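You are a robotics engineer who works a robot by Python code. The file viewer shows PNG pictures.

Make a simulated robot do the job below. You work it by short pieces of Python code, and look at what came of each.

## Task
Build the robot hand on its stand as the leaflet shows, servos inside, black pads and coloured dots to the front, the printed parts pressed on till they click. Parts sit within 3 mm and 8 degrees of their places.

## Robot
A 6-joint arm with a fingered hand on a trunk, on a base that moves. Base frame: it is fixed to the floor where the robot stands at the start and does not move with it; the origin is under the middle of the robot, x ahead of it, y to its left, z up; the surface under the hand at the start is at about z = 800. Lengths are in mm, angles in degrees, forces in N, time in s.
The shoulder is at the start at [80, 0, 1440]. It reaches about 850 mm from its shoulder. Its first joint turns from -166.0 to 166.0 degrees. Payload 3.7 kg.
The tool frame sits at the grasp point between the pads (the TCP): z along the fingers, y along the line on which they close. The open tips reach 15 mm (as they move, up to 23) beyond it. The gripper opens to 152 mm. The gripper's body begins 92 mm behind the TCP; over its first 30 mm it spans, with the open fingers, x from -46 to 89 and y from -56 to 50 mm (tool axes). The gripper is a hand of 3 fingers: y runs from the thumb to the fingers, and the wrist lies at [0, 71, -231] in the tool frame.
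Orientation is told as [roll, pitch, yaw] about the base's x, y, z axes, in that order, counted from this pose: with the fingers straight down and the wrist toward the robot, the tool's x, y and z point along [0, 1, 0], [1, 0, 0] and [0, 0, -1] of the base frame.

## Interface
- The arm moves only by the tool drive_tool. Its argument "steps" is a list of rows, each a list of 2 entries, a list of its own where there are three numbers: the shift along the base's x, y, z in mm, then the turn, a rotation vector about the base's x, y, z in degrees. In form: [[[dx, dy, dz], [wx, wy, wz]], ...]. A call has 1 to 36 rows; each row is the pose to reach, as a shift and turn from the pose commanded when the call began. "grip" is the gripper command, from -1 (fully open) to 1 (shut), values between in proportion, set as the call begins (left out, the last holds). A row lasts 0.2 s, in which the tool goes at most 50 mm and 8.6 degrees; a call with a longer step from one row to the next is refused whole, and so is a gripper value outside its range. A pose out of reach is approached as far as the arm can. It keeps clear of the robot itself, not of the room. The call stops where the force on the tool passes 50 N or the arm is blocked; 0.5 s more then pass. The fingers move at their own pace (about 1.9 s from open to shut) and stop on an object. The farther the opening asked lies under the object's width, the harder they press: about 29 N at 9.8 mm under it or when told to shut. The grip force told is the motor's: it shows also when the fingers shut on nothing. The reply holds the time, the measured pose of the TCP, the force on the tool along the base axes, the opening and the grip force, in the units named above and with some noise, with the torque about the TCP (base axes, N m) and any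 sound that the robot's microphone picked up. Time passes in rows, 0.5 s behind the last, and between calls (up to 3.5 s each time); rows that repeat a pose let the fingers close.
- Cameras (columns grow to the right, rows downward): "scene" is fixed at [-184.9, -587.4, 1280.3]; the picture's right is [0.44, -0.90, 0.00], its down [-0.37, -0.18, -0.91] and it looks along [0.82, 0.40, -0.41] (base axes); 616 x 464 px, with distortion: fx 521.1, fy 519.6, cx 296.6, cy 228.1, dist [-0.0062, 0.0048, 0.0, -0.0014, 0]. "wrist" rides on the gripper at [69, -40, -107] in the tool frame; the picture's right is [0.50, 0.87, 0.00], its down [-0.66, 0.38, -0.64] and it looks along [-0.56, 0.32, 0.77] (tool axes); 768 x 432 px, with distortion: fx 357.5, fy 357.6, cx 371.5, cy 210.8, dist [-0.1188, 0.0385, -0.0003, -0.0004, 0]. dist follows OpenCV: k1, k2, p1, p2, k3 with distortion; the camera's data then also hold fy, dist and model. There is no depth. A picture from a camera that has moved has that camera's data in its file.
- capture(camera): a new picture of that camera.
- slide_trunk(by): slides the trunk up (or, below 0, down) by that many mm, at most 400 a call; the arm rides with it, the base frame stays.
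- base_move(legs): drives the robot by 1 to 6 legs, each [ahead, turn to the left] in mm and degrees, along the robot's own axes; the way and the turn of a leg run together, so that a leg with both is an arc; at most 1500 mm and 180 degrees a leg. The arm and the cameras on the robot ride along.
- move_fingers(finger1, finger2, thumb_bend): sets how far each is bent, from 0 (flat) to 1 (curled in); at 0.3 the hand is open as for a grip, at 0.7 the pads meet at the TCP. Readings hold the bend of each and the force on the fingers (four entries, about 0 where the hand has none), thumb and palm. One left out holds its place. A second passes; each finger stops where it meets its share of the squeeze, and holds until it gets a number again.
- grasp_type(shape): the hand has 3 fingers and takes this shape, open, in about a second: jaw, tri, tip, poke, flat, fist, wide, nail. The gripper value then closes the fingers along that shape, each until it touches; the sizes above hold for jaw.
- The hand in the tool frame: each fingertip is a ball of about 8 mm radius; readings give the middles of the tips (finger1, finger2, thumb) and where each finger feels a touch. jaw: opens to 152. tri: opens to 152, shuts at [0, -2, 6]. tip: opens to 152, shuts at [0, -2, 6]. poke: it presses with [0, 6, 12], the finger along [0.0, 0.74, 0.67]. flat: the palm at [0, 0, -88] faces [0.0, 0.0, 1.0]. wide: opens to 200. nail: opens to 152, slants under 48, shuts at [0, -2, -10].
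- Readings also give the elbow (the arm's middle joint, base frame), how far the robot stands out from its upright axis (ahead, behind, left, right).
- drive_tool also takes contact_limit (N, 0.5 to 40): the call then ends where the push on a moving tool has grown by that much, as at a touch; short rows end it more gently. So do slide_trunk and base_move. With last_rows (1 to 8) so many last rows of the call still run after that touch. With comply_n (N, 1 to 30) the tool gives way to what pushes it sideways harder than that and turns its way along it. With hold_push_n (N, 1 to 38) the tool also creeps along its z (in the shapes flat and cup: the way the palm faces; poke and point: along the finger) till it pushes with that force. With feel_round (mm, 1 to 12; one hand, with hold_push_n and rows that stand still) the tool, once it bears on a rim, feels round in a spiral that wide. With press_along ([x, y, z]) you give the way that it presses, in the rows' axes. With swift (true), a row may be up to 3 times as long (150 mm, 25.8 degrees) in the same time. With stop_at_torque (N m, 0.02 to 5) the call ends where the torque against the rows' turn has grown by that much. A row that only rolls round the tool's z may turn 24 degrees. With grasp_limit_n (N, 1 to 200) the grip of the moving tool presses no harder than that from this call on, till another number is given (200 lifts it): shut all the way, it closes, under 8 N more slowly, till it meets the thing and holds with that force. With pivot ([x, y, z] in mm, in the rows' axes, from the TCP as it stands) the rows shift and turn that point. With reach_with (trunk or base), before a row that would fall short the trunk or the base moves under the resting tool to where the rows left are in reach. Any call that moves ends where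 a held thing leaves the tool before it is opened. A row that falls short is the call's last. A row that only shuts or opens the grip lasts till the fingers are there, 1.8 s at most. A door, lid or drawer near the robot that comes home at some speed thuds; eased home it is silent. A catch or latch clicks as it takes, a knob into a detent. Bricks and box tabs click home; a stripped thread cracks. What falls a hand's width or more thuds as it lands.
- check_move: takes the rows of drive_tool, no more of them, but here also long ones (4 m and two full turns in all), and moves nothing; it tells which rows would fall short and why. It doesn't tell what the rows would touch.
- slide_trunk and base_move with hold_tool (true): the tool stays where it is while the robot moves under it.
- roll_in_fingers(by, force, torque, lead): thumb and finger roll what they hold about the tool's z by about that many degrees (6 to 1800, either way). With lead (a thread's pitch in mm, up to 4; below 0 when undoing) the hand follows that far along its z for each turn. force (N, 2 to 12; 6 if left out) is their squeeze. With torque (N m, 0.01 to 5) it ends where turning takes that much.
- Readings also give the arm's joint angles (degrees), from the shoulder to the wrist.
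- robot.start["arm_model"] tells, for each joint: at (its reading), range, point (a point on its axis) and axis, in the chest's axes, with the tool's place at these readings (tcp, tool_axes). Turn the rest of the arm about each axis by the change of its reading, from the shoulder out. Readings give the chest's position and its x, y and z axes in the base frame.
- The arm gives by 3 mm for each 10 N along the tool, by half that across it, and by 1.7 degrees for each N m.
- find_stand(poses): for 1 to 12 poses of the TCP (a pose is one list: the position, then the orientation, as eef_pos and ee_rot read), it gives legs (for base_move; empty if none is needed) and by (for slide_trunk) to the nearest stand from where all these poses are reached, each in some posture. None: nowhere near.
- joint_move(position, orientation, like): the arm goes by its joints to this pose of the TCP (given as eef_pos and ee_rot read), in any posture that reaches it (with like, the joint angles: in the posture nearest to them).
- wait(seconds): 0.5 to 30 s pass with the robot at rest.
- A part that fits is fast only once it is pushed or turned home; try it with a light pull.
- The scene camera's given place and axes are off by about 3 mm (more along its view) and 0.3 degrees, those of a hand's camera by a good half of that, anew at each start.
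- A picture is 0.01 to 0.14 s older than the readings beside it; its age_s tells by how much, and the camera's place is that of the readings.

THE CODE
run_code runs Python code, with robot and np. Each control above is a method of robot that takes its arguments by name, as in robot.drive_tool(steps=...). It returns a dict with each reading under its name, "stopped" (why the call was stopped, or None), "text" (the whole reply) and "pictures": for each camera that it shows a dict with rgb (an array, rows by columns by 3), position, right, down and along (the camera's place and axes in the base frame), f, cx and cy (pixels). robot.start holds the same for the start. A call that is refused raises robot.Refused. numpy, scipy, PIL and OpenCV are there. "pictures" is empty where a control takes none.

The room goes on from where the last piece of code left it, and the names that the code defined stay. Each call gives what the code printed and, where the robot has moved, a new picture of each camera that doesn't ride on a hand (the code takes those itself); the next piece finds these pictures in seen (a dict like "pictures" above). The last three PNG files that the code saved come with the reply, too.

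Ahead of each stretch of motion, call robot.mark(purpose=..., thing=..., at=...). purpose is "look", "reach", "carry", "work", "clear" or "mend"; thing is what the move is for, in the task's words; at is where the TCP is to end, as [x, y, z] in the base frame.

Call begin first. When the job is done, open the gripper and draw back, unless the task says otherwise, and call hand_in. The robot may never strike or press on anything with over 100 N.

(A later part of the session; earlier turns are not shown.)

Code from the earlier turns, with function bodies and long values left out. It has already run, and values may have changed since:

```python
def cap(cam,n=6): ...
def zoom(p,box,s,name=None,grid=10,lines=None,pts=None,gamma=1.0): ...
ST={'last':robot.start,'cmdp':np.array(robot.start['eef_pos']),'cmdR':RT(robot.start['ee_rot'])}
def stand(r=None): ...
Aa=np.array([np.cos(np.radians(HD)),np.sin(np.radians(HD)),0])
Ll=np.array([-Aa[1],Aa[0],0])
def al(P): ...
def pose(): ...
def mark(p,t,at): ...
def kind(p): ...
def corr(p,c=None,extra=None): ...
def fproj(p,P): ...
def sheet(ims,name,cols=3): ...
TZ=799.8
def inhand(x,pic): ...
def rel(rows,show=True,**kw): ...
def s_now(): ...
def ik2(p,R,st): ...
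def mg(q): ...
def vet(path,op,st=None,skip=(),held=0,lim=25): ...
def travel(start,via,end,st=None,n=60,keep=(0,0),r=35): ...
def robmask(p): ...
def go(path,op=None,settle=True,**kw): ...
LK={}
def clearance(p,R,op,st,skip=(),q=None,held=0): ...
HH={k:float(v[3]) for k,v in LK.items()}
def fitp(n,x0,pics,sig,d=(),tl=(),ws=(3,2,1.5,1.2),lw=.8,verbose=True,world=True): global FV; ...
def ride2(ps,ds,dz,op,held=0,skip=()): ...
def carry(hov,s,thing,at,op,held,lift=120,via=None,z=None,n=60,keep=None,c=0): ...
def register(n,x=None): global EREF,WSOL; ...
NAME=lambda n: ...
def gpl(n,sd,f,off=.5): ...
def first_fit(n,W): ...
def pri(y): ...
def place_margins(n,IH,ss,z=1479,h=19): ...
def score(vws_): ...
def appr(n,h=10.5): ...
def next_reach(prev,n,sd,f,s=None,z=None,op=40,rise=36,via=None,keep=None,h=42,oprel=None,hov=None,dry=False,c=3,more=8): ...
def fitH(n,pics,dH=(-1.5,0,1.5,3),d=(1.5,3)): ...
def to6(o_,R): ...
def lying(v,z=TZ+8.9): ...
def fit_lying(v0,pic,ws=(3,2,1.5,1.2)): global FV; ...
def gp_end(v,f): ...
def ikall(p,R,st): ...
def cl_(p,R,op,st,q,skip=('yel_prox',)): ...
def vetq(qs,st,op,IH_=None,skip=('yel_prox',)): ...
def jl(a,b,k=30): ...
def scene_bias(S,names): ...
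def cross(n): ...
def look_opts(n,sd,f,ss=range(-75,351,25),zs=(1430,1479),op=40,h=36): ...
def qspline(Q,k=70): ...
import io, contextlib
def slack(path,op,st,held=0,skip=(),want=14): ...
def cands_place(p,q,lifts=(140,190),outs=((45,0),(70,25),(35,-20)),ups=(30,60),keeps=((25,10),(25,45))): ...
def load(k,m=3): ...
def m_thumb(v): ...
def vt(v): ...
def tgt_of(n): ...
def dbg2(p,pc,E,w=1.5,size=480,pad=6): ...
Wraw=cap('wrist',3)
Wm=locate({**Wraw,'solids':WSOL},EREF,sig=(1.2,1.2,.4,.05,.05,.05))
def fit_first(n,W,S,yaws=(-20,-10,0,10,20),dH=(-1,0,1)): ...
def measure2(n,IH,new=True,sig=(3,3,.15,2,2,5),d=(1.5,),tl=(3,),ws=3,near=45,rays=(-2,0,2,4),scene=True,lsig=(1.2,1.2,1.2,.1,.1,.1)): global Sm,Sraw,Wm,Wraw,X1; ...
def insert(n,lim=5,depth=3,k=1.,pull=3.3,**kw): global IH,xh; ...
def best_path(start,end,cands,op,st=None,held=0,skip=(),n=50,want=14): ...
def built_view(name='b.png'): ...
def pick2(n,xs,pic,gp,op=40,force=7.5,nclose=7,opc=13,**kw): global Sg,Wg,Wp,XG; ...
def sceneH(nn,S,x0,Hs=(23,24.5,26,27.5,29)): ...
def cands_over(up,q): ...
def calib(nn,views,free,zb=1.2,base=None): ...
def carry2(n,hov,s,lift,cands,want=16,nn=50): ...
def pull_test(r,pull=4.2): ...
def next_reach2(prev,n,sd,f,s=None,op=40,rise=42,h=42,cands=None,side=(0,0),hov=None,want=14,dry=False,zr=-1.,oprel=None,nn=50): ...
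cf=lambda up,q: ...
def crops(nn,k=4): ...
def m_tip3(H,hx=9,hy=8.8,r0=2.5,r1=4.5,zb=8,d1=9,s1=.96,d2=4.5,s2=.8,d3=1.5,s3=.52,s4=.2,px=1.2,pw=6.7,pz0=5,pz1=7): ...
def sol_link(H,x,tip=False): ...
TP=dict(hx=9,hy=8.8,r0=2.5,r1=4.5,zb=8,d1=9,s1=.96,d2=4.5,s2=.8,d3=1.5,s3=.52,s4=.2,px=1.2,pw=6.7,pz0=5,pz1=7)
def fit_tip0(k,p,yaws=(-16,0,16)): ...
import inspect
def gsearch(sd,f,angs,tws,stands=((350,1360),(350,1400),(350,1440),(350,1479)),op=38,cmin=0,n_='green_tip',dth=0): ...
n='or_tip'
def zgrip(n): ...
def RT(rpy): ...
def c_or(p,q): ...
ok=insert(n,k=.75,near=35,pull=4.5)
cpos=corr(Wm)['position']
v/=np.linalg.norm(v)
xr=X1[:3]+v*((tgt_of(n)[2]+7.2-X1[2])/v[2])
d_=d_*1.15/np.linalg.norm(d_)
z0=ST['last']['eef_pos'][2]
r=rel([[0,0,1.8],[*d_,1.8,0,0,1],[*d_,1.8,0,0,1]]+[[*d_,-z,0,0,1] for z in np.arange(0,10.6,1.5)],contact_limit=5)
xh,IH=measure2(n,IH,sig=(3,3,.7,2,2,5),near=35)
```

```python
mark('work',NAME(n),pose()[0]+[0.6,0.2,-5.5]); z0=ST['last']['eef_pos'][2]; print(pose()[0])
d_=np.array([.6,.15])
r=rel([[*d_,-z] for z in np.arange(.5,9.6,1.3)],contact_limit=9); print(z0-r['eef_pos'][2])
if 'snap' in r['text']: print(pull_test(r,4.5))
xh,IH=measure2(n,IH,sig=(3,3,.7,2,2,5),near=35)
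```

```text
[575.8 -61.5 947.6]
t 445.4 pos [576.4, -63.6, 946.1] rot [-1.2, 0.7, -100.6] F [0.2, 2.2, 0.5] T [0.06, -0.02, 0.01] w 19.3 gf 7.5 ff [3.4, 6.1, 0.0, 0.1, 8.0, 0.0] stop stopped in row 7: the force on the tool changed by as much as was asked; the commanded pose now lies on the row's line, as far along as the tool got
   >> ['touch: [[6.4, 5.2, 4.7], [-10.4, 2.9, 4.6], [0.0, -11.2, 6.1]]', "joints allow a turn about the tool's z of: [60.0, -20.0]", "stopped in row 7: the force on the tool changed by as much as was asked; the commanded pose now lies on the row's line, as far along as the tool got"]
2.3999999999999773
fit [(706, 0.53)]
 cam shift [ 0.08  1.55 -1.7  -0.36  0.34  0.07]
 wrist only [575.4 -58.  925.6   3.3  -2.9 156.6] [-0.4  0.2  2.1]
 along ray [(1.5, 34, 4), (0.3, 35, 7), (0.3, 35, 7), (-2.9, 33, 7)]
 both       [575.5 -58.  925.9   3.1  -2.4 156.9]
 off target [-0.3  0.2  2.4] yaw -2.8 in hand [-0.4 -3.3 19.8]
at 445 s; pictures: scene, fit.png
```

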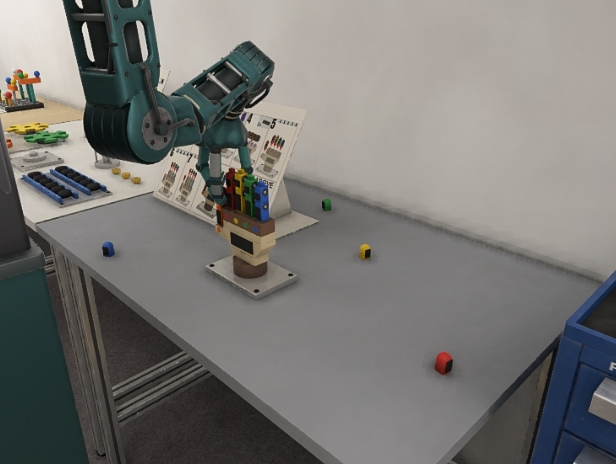

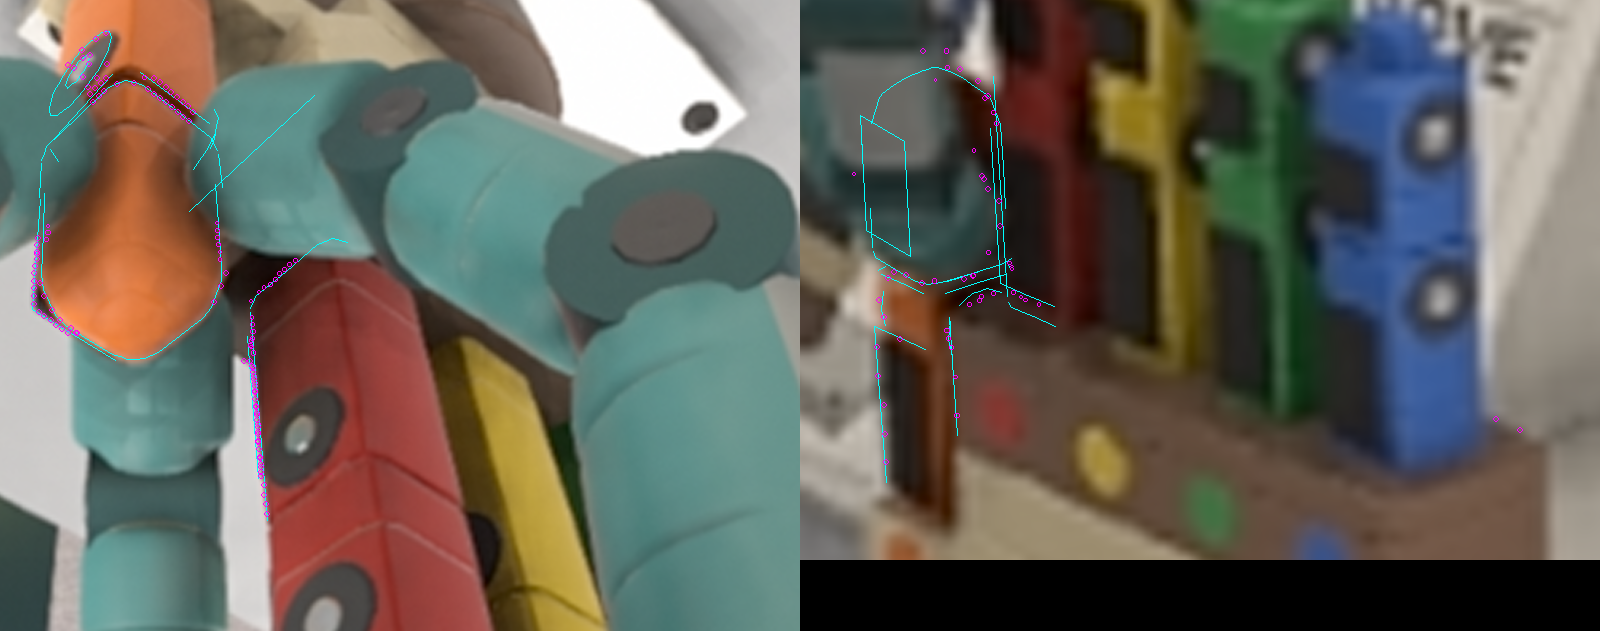

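```python
r=robot.wait(seconds=.5); print(r['text'][:400])
F=np.array(r.get('mean force',r['force'])); d_=np.clip(F[:2]*.45,-1,1)+[.15,.1]; print(d_)
z0=r['eef_pos'][2]
r=rel([[*d_,0,0,0,1]]+[[*d_,-z,0,0,1] for z in np.arange(1.3,8.1,1.3)],contact_limit=10); print(z0-r['eef_pos'][2])
if 'snap' in r['text']: print(pull_test(r,4.5))
xh,IH=measure2(n,IH,sig=(3,3,.7,2,2,5),near=35)
```

```text
time: 445.9
eef_pos: [576.5, -63.7, 946.3]
ee_rot: [-1.2, 0.7, -100.7]
force: [0.8, 2.5, -0.3]
mean force: [0.36, 2.0, 0.42]
ft_torque: [0.03, 0.0, 0.03]
gripper_width: 18.6
gripper_force: 7.7
shape: jaw
bend: [0.68, 0.66, 0.65]
finger forces: [3.8, 5.4, 0.0, 0.1, 7.7, 0.0]
fingertips: [[12.3, 7.2, 5.6], [-14.2, 8.0, 4.6], [0.5, -16.6, 6.0]]
touch: [[6.4, 4.1, 5.1], [-10.8, 2.8, 4.5], [-1.2, -11.3
[0.3 1. ]
t 447.8 pos [576.9, -61.9, 942.5] rot [-1.1, 0.8, -99.5] F [-0.9, -0.4, 7.3] T [0.02, 0.02, 0.0] w 19.7 gf 7.1 ff [3.8, 7.3, 0.1, 0.0, 7.7, 0.0] stop None
   >> ['touch: [[5.6, 5.7, 4.5], [-11.0, 4.1, 5.6], [-1.5, -10.4, 5.0]]', "joints allow a turn about the tool's z of: [60.0, -20.0]", 'heard: snap']
3.7999999999999545
t 449.7 pos [575.9, -60.9, 944.2] rot [-1.2, 0.7, -99.5] F [0.6, 0.3, -0.6] T [0.02, 0.01, 0.01] w 18.6 gf 7.3 ff [3.3, 6.4, 0.0, 0.0, 6.9, 0.1] stop None
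   >> ['mean force: [-0.01, -0.07, 0.25]', 'touch: [[5.5, 5.3, 4.9], [-10.7, 4.1, 4.7], [-1.7, -10.9, 6.2]]', "joints allow a turn about the tool's z of: [60.0, -20.0]"]
pull force 0.25 rose 1.7
t 450.8 pos [575.9, -60.9, 944.6] rot [-1.2, 0.6, -99.5] F [0.1, -0.5, -3.6] T [-0.02, 0.03, -0.02] w 19.3 gf 7.7 ff [3.0, 6.4, 0.1, 0.0, 6.6, 0.0] stop None
   >> ['mean force: [0.0, -0.02, -4.0]', 'touch: [[5.1, 5.4, 5.0], [-10.9, 4.7, 5.3], [-0.5, -10.4, 4.5]]', "joints allow a turn about the tool's z of: [60.0, -20.0]"]
pull force -4.0
True
fit [(687, 0.5)]
 cam shift [ 0.74  1.66 -2.19 -0.32  0.41  0.01]
 wrist only [577.4 -57.3 924.7   1.9  -3.  158. ] [1.6 0.9 1.2]
 along ray [(-0.0, 36, 8), (-0.0, 36, 8), (-0.8, 35, 8), (-1.3, 33, 10)]
 both       [577.4 -57.3 924.7   1.9  -3.1 158.1]
 off target [1.6 0.9 1.2] yaw -1.6 in hand [ 1.  -3.5 18.3]
at 451 s; pictures: scene, fit.png
```

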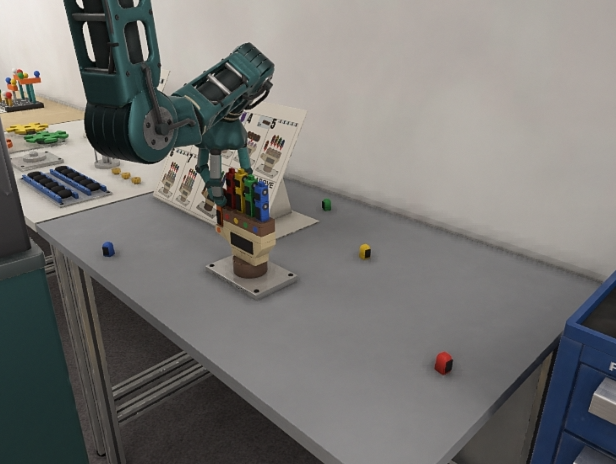

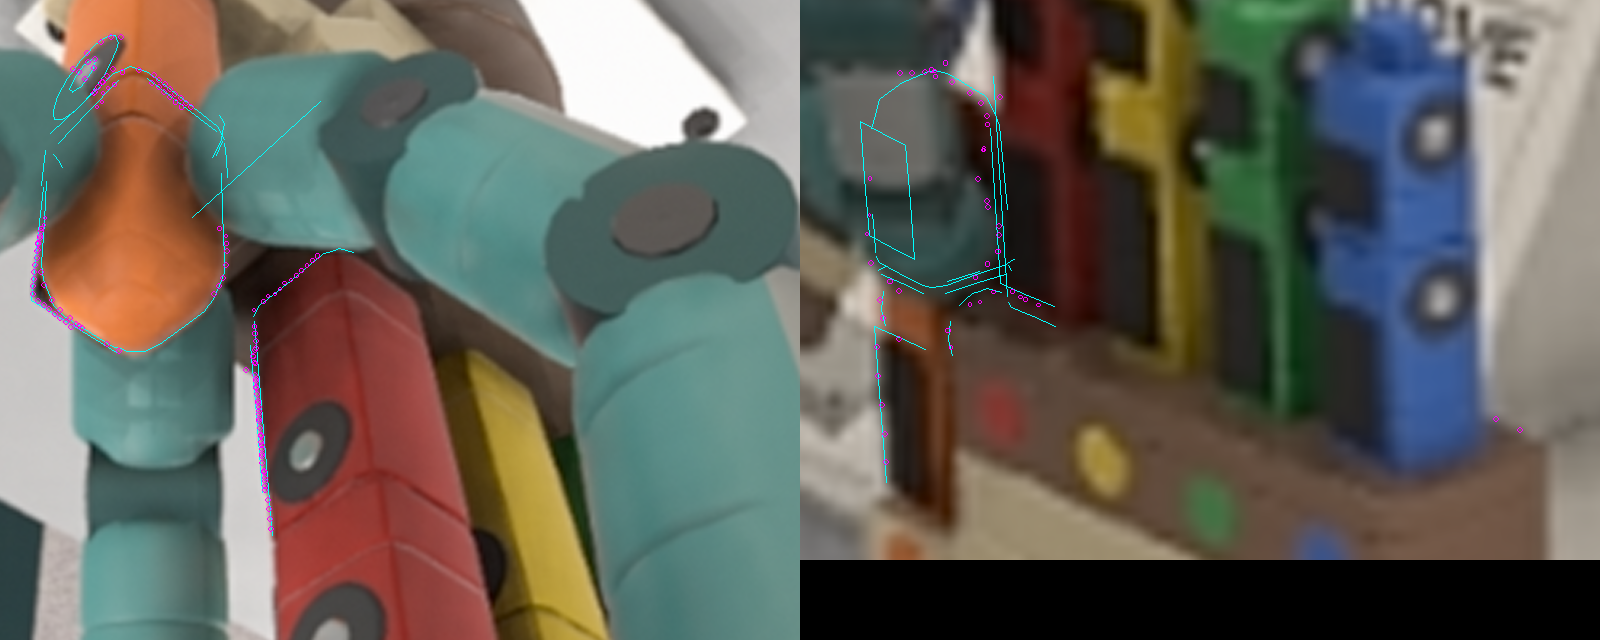

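```python
register('or_tip'); n='yel_tip'; print(s_now())
def c_y(up,q): return [([up+[0,0,m]+Aa*a+Ll*l,q+[0,0,z]+Aa*a2+Ll*l2],(0,0)) for m in(8,16) for a,l in((45,12),(70,15),(90,5)) for a2,l2,z in((-25,45,50),(-10,30,35),(-20,60,70))]
next_reach2('or_tip',n,'B','f2',op=39,rise=34,h=40,side=(0,4),want=18,cands=c_y,dry=True)
p,R=pose(); vet([(p+[0,0,z]+Ll*4*z/34,R) for z in (0,5,10,20,34)],39)
```

```text
189.82885560239487
best (np.float64(11.4), 0, 2, ('leaf', 19, 18), 8) [array([649., -66., 985.]), array([ 703., -248.,  909.])] (0, 0) ok: 3 of 18
vet: joint margin 11, largest joint step 2, {'leaf': 18, 'built': 1, 'yel_tip': 20}
vet: joint margin 11, largest joint step 2, {'built': 2}
at 451 s; pictures: none, as the robot has not moved
```

```python
g=gpl(n,'B','f2')(np.r_[LK[n][:2],TZ,0,0,LK[n][2]]); hv=(g[0]+[0,0,40],g[1]); out=[]
for rise,sl in((34,6),(40,8)):
  up=p+[0,0,rise]+Ll*sl; q=hv[0]
  for m in(20,35,50):
    for a,l in((15,8),(35,12),(50,8),(30,0)):
        for a2,l2,z in((-60,70,110),(-30,50,70)):
          for k0 in(0,50):
            via=[up+[0,0,m]+Aa*a+Ll*l,q+[0,0,z]+Aa*a2+Ll*l2]
            with contextlib.redirect_stdout(io.StringIO()): path=travel((up,R),via,hv,keep=(k0,0),n=40,r=45)
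            cs=[clearance(P_,R_,39,stand(),(),ik2(P_,R_,stand())) for P_,R_ in path]; mm=min(mg(ik2(*x,stand())) for x in path)
            out.append((round(min(c['built'] for c in cs),1),round(min(c['leaf'] for c in cs)),round(mm),rise,sl,m,a,l,a2,l2,z,k0))
out.sort(key=lambda o:-min(o[0]*1.5,o[1])); print(*out[:10],sep='\n')
```

```text
(np.float64(9.6), 46, 11, 40, 8, 20, 35, 12, -60, 70, 110, 0)
(np.float64(9.6), 36, 11, 40, 8, 20, 35, 12, -30, 50, 70, 0)
(np.float64(9.4), 48, 10, 40, 8, 35, 35, 12, -60, 70, 110, 0)
(np.float64(9.4), 39, 10, 40, 8, 35, 35, 12, -30, 50, 70, 0)
(np.float64(9.4), 54, 8, 40, 8, 50, 15, 8, -60, 70, 110, 0)
(np.float64(9.3), 52, 9, 40, 8, 50, 35, 12, -60, 70, 110, 0)
(np.float64(9.3), 41, 9, 40, 8, 50, 35, 12, -30, 50, 70, 0)
(np.float64(9.0), 32, 8, 40, 8, 20, 35, 12, -30, 50, 70, 50)
(np.float64(8.8), 46, 6, 40, 8, 35, 35, 12, -60, 70, 110, 50)
(np.float64(8.8), 35, 6, 40, 8, 35, 35, 12, -30, 50, 70, 50)
at 451 s; pictures: none, as the robot has not moved
```

```python
c_y=lambda up,q:[([up+[0,0,24]+Aa*35+Ll*12,q+[0,0,70]+Aa*-30+Ll*50],(0,0))]
vet([(p+[0,0,z]+Ll*8*min(1,z/12),R) for z in (0,5,10,20,40)],39)
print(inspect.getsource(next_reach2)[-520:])
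W=next_reach2('or_tip',n,'B','f2',op=39,rise=40,h=40,side=(0,5),want=18,cands=lambda up,q:c_y(up+Ll*3,q))
S=cap('scene',12)
xs=fit_first(n,W,S,yaws=(-14,0,14),dH=(-1,0,1)); print(xs,HH[n])
```

```text
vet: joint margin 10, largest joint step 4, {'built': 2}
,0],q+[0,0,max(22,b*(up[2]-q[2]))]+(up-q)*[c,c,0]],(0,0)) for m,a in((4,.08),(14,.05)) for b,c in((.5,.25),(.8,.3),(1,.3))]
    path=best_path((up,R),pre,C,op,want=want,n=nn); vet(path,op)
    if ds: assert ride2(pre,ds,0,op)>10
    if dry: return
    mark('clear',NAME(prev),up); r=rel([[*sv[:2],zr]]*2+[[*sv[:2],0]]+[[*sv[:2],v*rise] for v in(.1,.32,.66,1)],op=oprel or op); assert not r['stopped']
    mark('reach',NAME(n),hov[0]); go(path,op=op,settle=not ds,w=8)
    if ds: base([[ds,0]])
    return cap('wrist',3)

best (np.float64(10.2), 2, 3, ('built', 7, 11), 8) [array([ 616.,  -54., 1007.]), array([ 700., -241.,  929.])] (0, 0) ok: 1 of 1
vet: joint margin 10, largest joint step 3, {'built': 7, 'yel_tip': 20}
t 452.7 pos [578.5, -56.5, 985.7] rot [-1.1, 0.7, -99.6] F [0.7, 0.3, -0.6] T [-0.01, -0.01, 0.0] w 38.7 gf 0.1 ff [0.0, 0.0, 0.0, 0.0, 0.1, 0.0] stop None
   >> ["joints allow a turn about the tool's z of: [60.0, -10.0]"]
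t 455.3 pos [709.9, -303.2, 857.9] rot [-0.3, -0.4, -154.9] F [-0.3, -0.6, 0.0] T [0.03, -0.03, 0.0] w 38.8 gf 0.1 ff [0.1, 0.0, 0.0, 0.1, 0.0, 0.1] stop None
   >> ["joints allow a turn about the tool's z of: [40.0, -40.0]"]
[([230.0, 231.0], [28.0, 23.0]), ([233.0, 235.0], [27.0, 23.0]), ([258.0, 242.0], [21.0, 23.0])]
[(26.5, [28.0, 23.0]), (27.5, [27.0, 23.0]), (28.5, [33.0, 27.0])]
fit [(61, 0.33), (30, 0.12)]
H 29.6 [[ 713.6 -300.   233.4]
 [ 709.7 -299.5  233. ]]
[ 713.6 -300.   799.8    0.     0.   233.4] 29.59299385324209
at 455 s; pictures: scene, a.png
```

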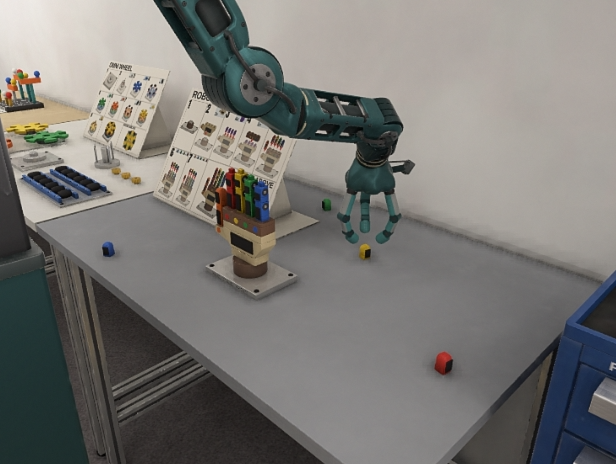

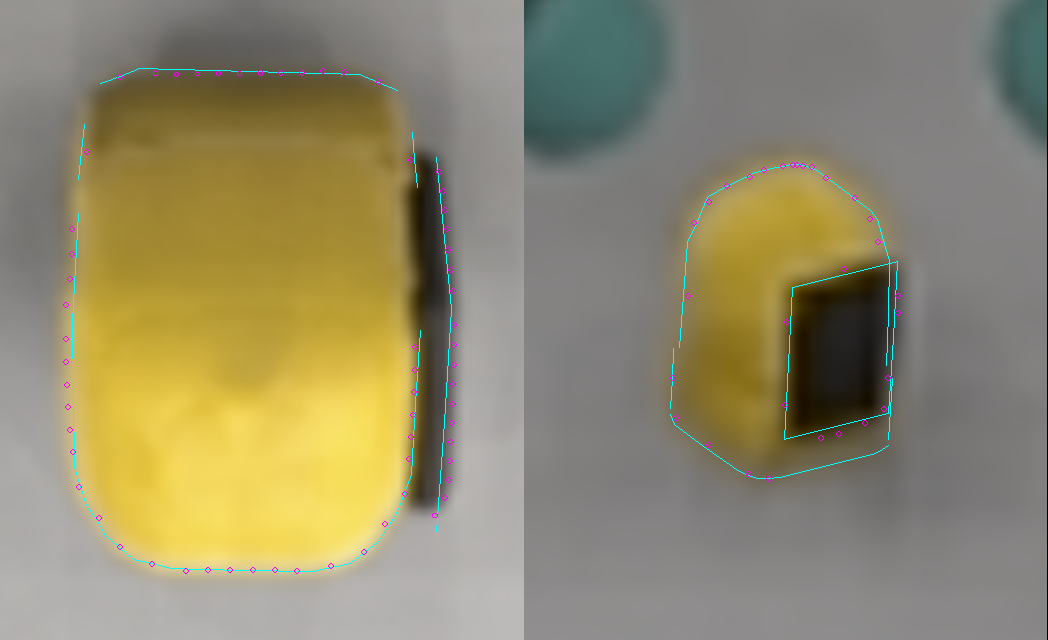

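```python
HH[n]=29.0; W0,S0,xs0=W,S,xs.copy()
xs=fitp(n,xs,[W],(4,4,.1,.05,.05,6),d=(1,2))
def zgrip(n): return {'or_tip':21,'yel_tip':20}.get(n,19) if 'tip' in n else HH[n]-(7.5 if 'prox' in n else 5)
IH=pick2(n,xs,W,gpl(n,'B','f2',1.2),op=39)
```

```text
scores [38, 38, 38, 38, 38, 38] [ 713.4 -299.9  799.8   -0.    -0.   233.5]
vet: joint margin 15, largest joint step 4, {'table': 5}
 scores [39, 39, 39, 39, 39, 39] [ 713.  -298.6  799.9   -0.    -0.   232.8]
shift [  0.1  -1.7 -18.3]
t 460.0 pos [714.1, -299.9, 818.9] rot [0.1, 0.1, -156.7] F [0.6, -0.7, 0.5] T [-0.01, 0.0, -0.02] w 18.4 gf 7.8 ff [6.2, 7.2, 0.1, 0.1, 5.3, 0.0] stop None
   >> ['mean force: [0.1, 0.0, 0.12]', 'touch: [[8.0, 6.7, 5.7], [-10.1, 6.0, 7.3], [0.0, -9.3, 6.5]]', "joints allow a turn about the tool's z of: [40.0, -10.0]"]
[[14.1, 8.4, 5.9], [-14.4, 9.6, 6.3], [0.8, -15.0, 5.7]] [0.66, 0.65, 0.65]
 scores [31, 29, 28, 28, 28, 28] [ 710.1 -299.4  799.9  -11.9   -0.8  242.3]
held [-1.2  3.  20.2]
at 460 s; pictures: scene, pick.png
```

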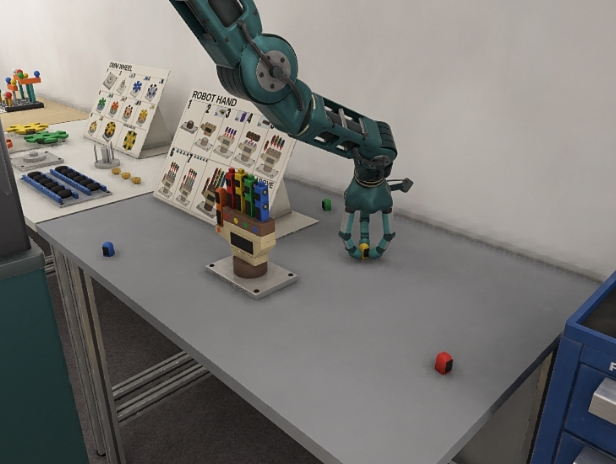

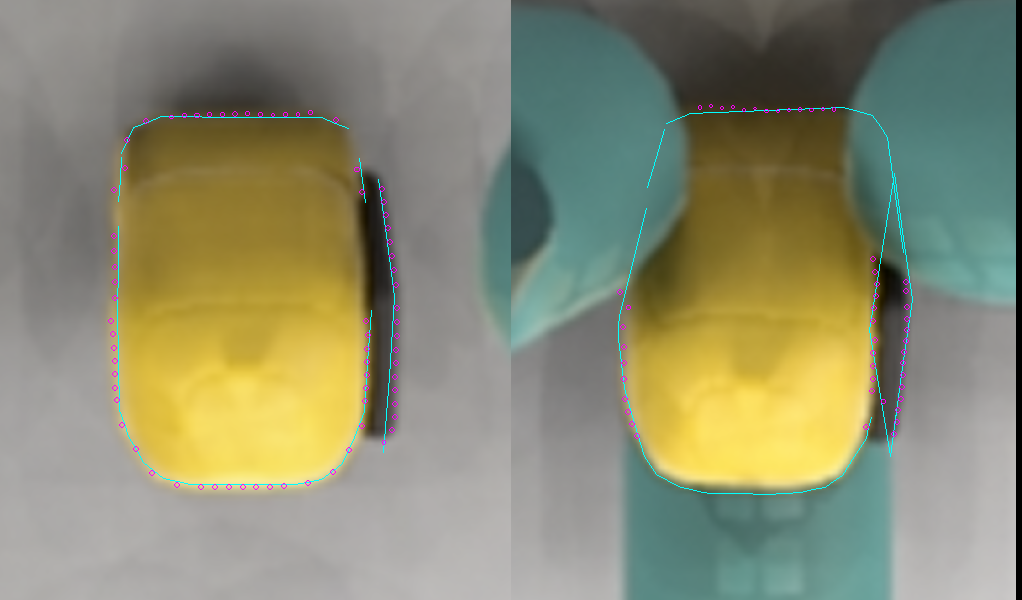

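```python
xp=np.array([713.,-298.6,799.8,0,0,232.8]); Wp_y,Wg_y,Sg_y=Wp,Wg,Sg
y=calib(n,[(W0,xs0),(Wp,xp),(S0,np.array([709.7,-299.5,799.8,0,0,233]))],['hx','hy','r0','r1','s1','s2','s3','px','pw','pz1','pz0'],base=TP,zb=1.8)
u=fproj(corr(Sg),(xp[:3]+[0,0,16])[None])[0]
sheet([zoom(Wp,(325,100,425,220),7,None,grid=0,gamma=.8),zoom(Wg,(325,150,425,280),6.5,None,grid=0,gamma=.8),zoom(Sg,(int(u[0]-20),int(u[1]-22),int(u[0]+20),int(u[1]+18)),14,None,grid=0,gamma=.8)],'b.png',3)
```

```text
fit [(62, 0.09), (68, 0.07), (29, 0.11)]
{'hx': np.float64(8.92), 'hy': np.float64(8.79), 'r0': np.float64(3.0), 'r1': np.float64(4.7), 's1': np.float64(0.97), 's2': np.float64(0.82), 's3': np.float64(0.49), 'px': np.float64(1.52), 'pw': np.float64(6.32), 'pz1': np.float64(6.81), 'pz0': np.float64(4.9), 'H': np.float64(29.42)} [[ 714.4 -300.4  234.9]
 [ 714.  -299.2  234.8]
 [ 709.9 -299.1  234.3]]
at 460 s; pictures: a.png
```

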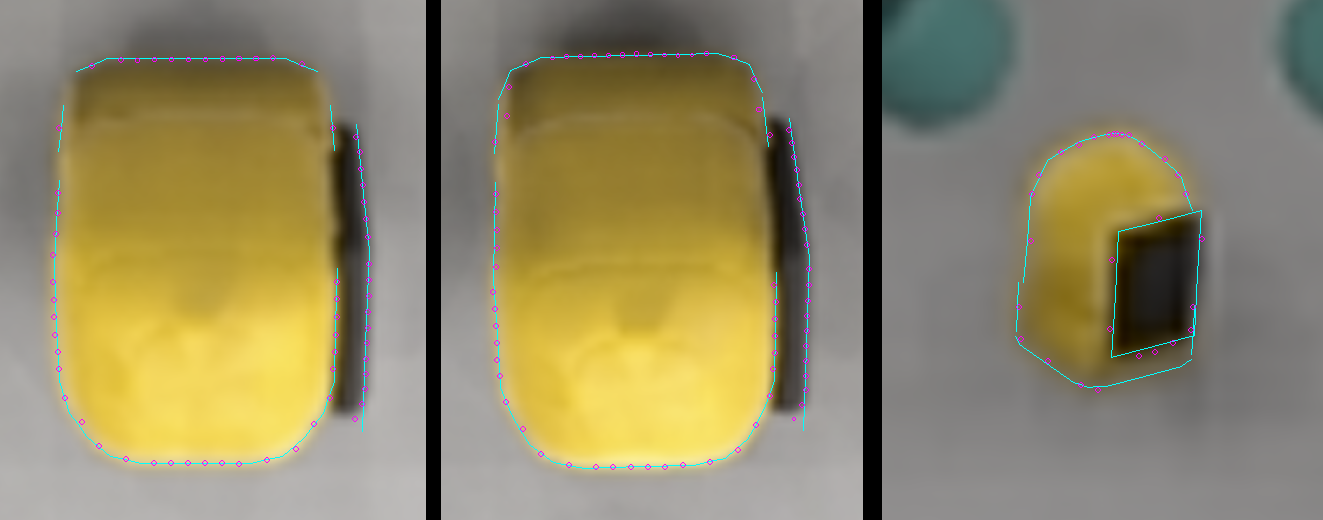

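View /workdir/runs/start0/b.png

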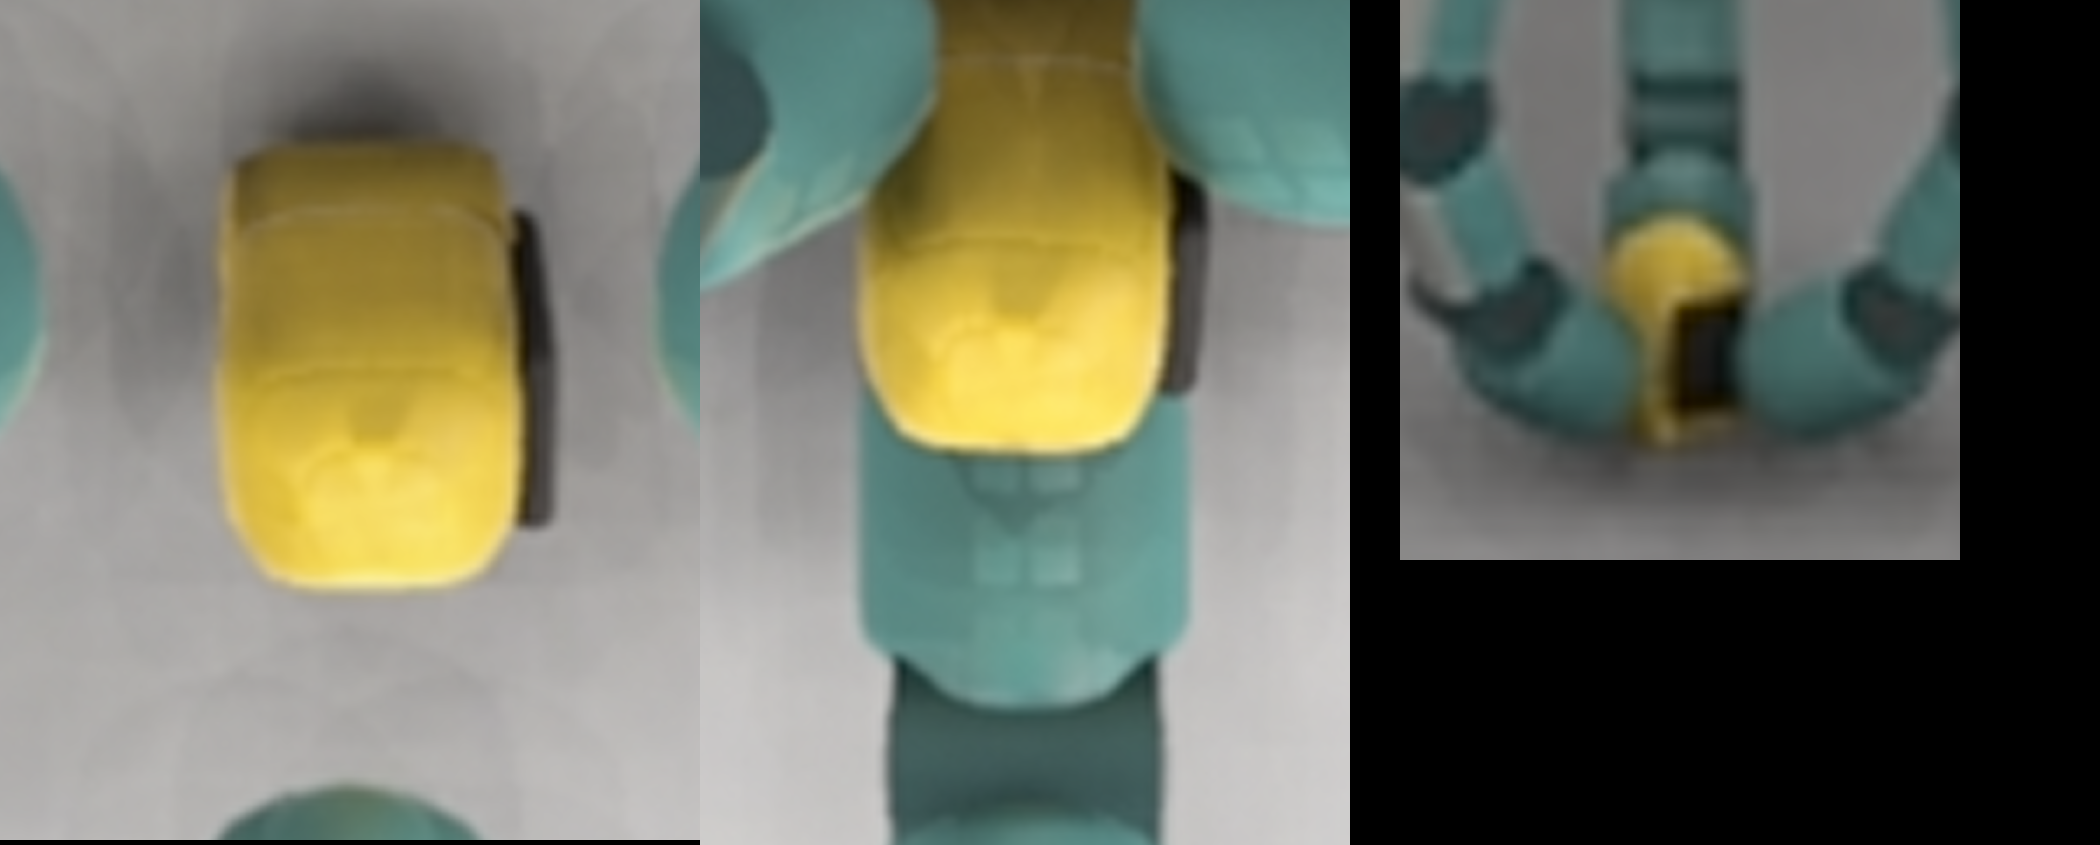

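```python
TP.update(hx=8.95,hy=8.85,px=1.45,pw=6.35,pz1=6.9,pz0=4.9,r1=4.7,s2=.825,s3=.48); HH[n]=29.3
def unfar(p):
    if kind(p)!='wrist': return p
    q=dict(p); m=robmask(p).copy(); m[200:262,338:414]=0; q['mask']=m; return q
src=inspect.getsource(fitp).replace("cp=[chroma(p,lw) for p in pics]","cp=[chroma(unfar(p) if 'tip' in n else p,lw) for p in pics]").replace('def fitp(','def fitp_tip('); exec(src); fitp_old=fitp; fitp=fitp_tip
x0=np.array([713.5,-299.5,801.4,0,0,234.5])
for sg in (1.5,3,6):
    xh=fitp(n,x0,[Wg],(4,4,.1,sg,sg,8),d=(1.5,),tl=(2,)); print(inhand(xh,Wg)[0])
a=dbg2(*FV[0],size=600,pad=20)
xs_=fitp(n,np.array([710,-299,799.8,0,0,234.5]),[Sg],(4,4,.3,4,4,8),d=(1.5,),tl=(3,)); sheet([a,dbg2(*FV[0],size=600,pad=8)],'a.png')
```

```text
scores [38, 37, 37, 37, 37, 37] [ 712.2 -297.2  801.4   -0.1   -0.8  231.1]
[-2.3  0.2 18.6]
 scores [39, 39, 39, 39, 39, 39] [ 712.2 -297.3  801.4   -0.1   -1.   230.7]
[-2.3  0.2 18.6]
 scores [39, 39, 39, 39, 38, 38] [ 712.6 -296.8  801.4    1.    -2.   230.1]
[-2.5 -0.3 18.6]
 scores [19, 19, 19, 19, 19, 19] [ 712.4 -295.7  799.8    0.     0.4  232.7]
at 460 s; pictures: a.png
```

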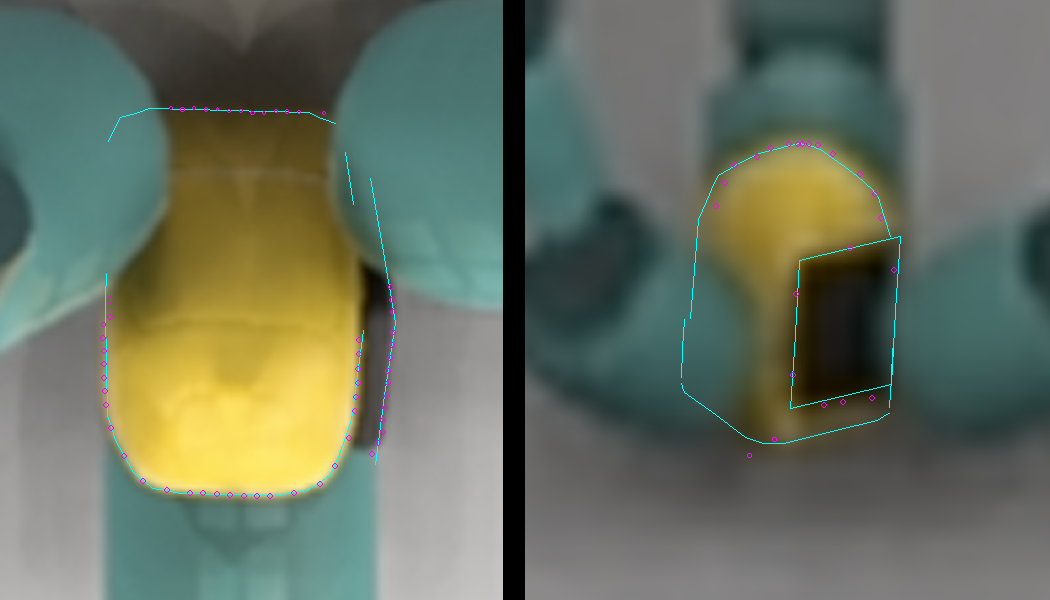

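```python
xh=fitp(n,x0,[Wg],(4,4,.1,1.5,1.5,8),d=(1.5,),tl=(2,)); IH=inhand(xh,Wg); IH0=IH
hov=place_margins(n,IH,(150,170,190),h=18); print(ikall(*hov,stand()))
def c_yt(p,q):
    C=[]
    for z1,f1_ in((60,.1),(90,.2),(120,.25)):
        for a2,z2 in((100,-10),(90,15),(70,25)):
            for kp in(0,40,80):
                C.append(([p+[0,0,25],p+[0,0,z1]+(q-p)*[f1_,f1_,0],q+Aa*a2+[0,0,z2],q+[0,0,24]+Aa*12],(12,kp)))
    return C
path=best_path(pose(),hov,c_yt(pose()[0],hov[0]),20,held=IH[0][2],want=18,n=70); vet(path,20,held=IH[0][2])
```

```text
scores [38, 37, 37, 37, 37, 37] [ 712.2 -297.2  801.4   -0.1   -0.8  231.1]
now s 189 [ 552.5 -119.4 1035.2] [ -0.4  -0.8 131.9]
150 [14, 15, 10] [ -30.8   -4.5  126.6  -31.3  -96.  -135.2]
170 [11, 12, 8] [ -33.3   -7.3  129.5  -32.5  -97.1 -133.4]
190 [8, 10, 7] [ -36.3  -10.1  132.1  -33.7  -98.3 -131.2]
[array([ -36.3,   -8.3,  135.4,  -34.2, -102.5, -134.3]), array([-36.3,  -8.3, 135.4, 145.8, 102.6,  45.7])]
best (np.float64(2.1), -18, 8, ('built', 35, 0), 39) [array([ 714., -300.,  844.]), array([ 698., -282.,  879.]), array([ 618., -143., 1060.]), array([ 564., -123., 1059.])] (12, 0) ok: 0 of 27
Traceback (most recent call last):
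  File "code236", line 10, in <module>
    path=best_path(pose(),hov,c_yt(pose()[0],hov[0]),20,held=IH[0][2],want=18,n=70); vet(path,20,held=IH[0][2])
  File "code184", line 9, in best_path
    assert out[0][0]<500; return out[0][1]
           ^^^^^^^^^^^^^
AssertionError
at 460 s; pictures: none, as the robot has not moved
```

```python
p=pose()[0]; q=hov[0]; print(al(p[None]),al(q[None]))
def c_yt(p,q):
    C=[]
    for z1,a1,l1 in((80,-20,-15),(110,-30,-25),(110,-45,-45),(140,-40,-20)):
        for a2,l2,z2 in((110,-40,0),(80,-30,22)):
            for kp in(110,150,190):
                C.append(([p+[0,0,25],p+[0,0,z1]+Aa*a1+Ll*l1,q+Aa*a2+Ll*l2+[0,0,z2],q+[0,0,22]+Aa*12],(12,kp)))
    return C
for via,keep in c_yt(p,q):
    with contextlib.redirect_stdout(io.StringIO()) as f_: path=travel(pose(),via,hov,keep=keep,n=90,r=45)
    print(np.round(al(np.array(via[1:-1]))).tolist(),keep,f_.getvalue().strip(),[x if isinstance(x,tuple) or x is None else round(x,1) for x in slack(path,20,stand(),IH[0][2],(),18)])
```

```text
[[773.3 -43.  818.9]] [[ 560.5   72.8 1035.2]]
[[753.0, -58.0, 899.0], [671.0, 33.0, 1035.0]] (12, 110) turn 289 lean 36 [np.float64(6.1), np.float64(-17.7), np.float64(6.2), ('built', 40, 0)]
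[[753.0, -58.0, 899.0], [671.0, 33.0, 1035.0]] (12, 150) turn 289 lean 36 [np.float64(9.3), np.float64(-14.2), np.float64(6.6), ('built', 34, 4)]
[[753.0, -58.0, 899.0], [671.0, 33.0, 1035.0]] (12, 190) turn 289 lean 28 [np.float64(6.6), np.float64(2.9), np.float64(7.4), ('built', 28, 21)]
[[753.0, -58.0, 899.0], [641.0, 43.0, 1057.0]] (12, 110) turn 289 lean 36 [np.float64(6.0), np.float64(-21.6), np.float64(6.4), ('built', 39, -4)]
[[753.0, -58.0, 899.0], [641.0, 43.0, 1057.0]] (12, 150) turn 289 lean 36 [np.float64(9.5), np.float64(-18.9), np.float64(6.5), ('built', 34, -1)]
[[753.0, -58.0, 899.0], [641.0, 43.0, 1057.0]] (12, 190) turn 289 lean 28 [np.float64(6.3), np.float64(-1.6), np.float64(7.3), ('built', 28, 16)]
[[743.0, -68.0, 929.0], [671.0, 33.0, 1035.0]] (12, 110) turn 289 lean 40 [np.float64(9.7), np.float64(-17.2), np.float64(6.0), ('built', 39, 1)]
[[743.0, -68.0, 929.0], [671.0, 33.0, 1035.0]] (12, 150) turn 289 lean 36 [np.float64(9.1), np.float64(-8.2), np.float64(6.4), ('built', 33, 10)]
[[743.0, -68.0, 929.0], [671.0, 33.0, 1035.0]] (12, 190) turn 289 lean 32 [np.float64(8.7), np.float64(7.3), np.float64(7.3), ('built', 28, 25)]
[[743.0, -68.0, 929.0], [641.0, 43.0, 1057.0]] (12, 110) turn 289 lean 40 [np.float64(9.6), np.float64(-19.8), np.float64(6.2), ('built', 38, -2)]
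[[743.0, -68.0, 929.0], [641.0, 43.0, 1057.0]] (12, 150) turn 289 lean 36 [np.float64(8.9), np.float64(-10.6), np.float64(6.5), ('built', 33, 7)]
[[743.0, -68.0, 929.0], [641.0, 43.0, 1057.0]] (12, 190) turn 289 lean 32 [np.float64(9.0), np.float64(4.7), np.float64(7.3), ('built', 28, 23)]
[[728.0, -88.0, 929.0], [671.0, 33.0, 1035.0]] (12, 110) turn 289 lean 40 [np.float64(9.7), np.float64(-18.3), np.float64(5.9), ('built', 38, 0)]
[[728.0, -88.0, 929.0], [671.0, 33.0, 1035.0]] (12, 150) turn 289 lean 36 [np.float64(9.4), np.float64(-9.3), np.float64(6.2), ('built', 32, 9)]
[[728.0, -88.0, 929.0], [671.0, 33.0, 1035.0]] (12, 190) turn 289 lean 32 [np.float64(8.9), np.float64(7.1), np.float64(7.0), ('built', 28, 25)]
[[728.0, -88.0, 929.0], [641.0, 43.0, 1057.0]] (12, 110) turn 289 lean 40 [np.float64(9.7), np.float64(-21.3), np.float64(5.9), ('built', 37, -3)]
[[728.0, -88.0, 929.0], [641.0, 43.0, 1057.0]] (12, 150) turn 289 lean 36 [np.float64(9.3), np.float64(-10.9), np.float64(6.3), ('built', 32, 7)]
[[728.0, -88.0, 929.0], [641.0, 43.0, 1057.0]] (12, 190) turn 289 lean 32 [np.float64(8.9), np.float64(5.6), np.float64(7.1), ('built', 28, 24)]
[[733.0, -63.0, 959.0], [671.0, 33.0, 1035.0]] (12, 110) turn 289 lean 40 [np.float64(8.6), np.float64(-11.0), np.float64(6.0), ('built', 39, 7)]
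[[733.0, -63.0, 959.0], [671.0, 33.0, 1035.0]] (12, 150) turn 289 lean 36 [np.float64(8.2), np.float64(-1.9), np.float64(6.4), ('built', 33, 16)]
[[733.0, -63.0, 959.0], [671.0, 33.0, 1035.0]] (12, 190) turn 289 lean 32 [np.float64(8.6), np.float64(8.7), np.float64(7.2), ('built', 88, 8)]
[[733.0, -63.0, 959.0], [641.0, 43.0, 1057.0]] (12, 110) turn 289 lean 40 [np.float64(8.4), np.float64(-12.3), np.float64(6.1), ('built', 39, 6)]
[[733.0, -63.0, 959.0], [641.0, 43.0, 1057.0]] (12, 150) turn 289 lean 36 [np.float64(7.9), np.float64(-3.5), np.float64(6.5), ('built', 33, 14)]
[[733.0, -63.0, 959.0], [641.0, 43.0, 1057.0]] (12, 190) turn 289 lean 32 [np.float64(8.3), np.float64(8.7), np.float64(7.3), ('built', 88, 8)]
at 460 s; pictures: none, as the robot has not moved
```

```python
C=[([p+[0,0,25],p+[0,0,140]+Aa*-40+Ll*-20,q+Aa*110+Ll*-40,q+[0,0,22]+Aa*12],(12,kp)) for kp in(175,190)]
path=best_path(pose(),hov,C,20,held=IH[0][2],want=22,n=90); vet(path,20,held=IH[0][2])
mark('carry',NAME(n),hov[0]-[0,0,18]); go(path,w=7.5)
xh,IH=measure2(n,IH,near=35,tl=(2,),sig=(3,3,.15,1.5,1.5,5),scene=True)
```

```text
best (np.float64(6.9), 3, 7, ('built', 30, 25), 42) [array([ 714., -300.,  844.]), array([ 670., -305.,  959.]), array([ 643., -194., 1035.]), array([ 564., -123., 1057.])] (12, 175) ok: 2 of 2
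vet: joint margin 7, largest joint step 7, {'table': 3, 'built': 8}
t 471.2 pos [551.5, -117.9, 1035.4] rot [-0.2, -1.0, 132.2] F [1.0, 0.5, 0.9] T [0.02, -0.03, 0.01] w 17.4 gf 8.0 ff [5.0, 7.0, 0.0, 0.0, 3.4, 0.1] stop None
   >> ['touch: [[8.2, 8.9, 5.3], [-10.2, 7.5, 6.1], [0.2, -8.6, 6.7]]', "joints allow a turn about the tool's z of: [20.0, -40.0]"]
fit [(390, 0.39)]
 cam shift [ 0.76 -0.73 -2.97  0.56 -0.12  0.11]
 wrist only [ 553.  -113.2 1015.2    0.3    1.5  156.2] [-1.   4.2 16.7]
 along ray [(0.6, 48, 11), (0.3, 48, 11), (-0.1, 48, 10), (-2.2, 43, 8)]
 both       [ 552.9 -113.4 1015.5    0.6    1.7  156.5]
 off target [-1.1  4.1 16.9] yaw -3.2 in hand [-1.9  1.2 18.3]
at 471 s; pictures: scene, fit.png
```

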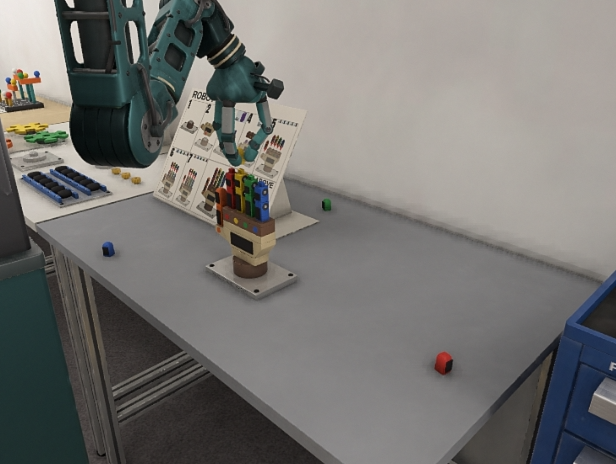

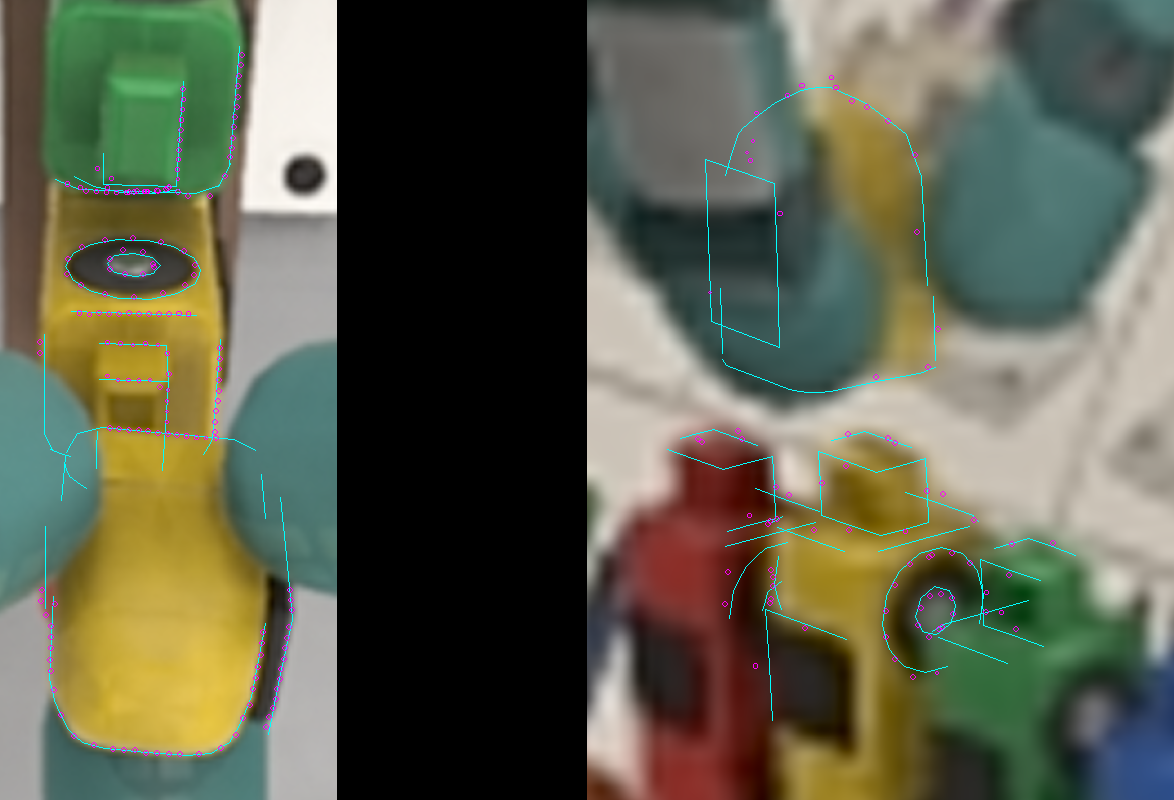

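```python
appr(n); xh,IH=measure2(n,IH,near=35,tl=(2,),sig=(3,3,.15,1.5,1.5,5),scene=True); print(ST['last']['eef_pos'])
```

```text
vet: joint margin 6, largest joint step 2, {'built': 2}
None [-0.3, 1.4, -0.1]
fit [(429, 0.49)]
 cam shift [-0.12 -0.3  -3.86  0.66 -0.01  0.3 ]
 wrist only [ 554.8 -117.7 1009.6   -0.1   -0.3  159.4] [ 0.8 -0.2 11.1]
 along ray [(1.3, 48, 11), (0.2, 47, 8), (-0.5, 49, 8), (-0.8, 51, 8)]
 both       [ 554.5 -118.3 1010.9    1.4   -0.2  160.4]
 off target [ 0.5 -0.9 12.3] yaw 0.7 in hand [-1.3  1.  17. ]
[552.6, -124.0, 1029.4]
at 472 s; pictures: scene, fit.png
```

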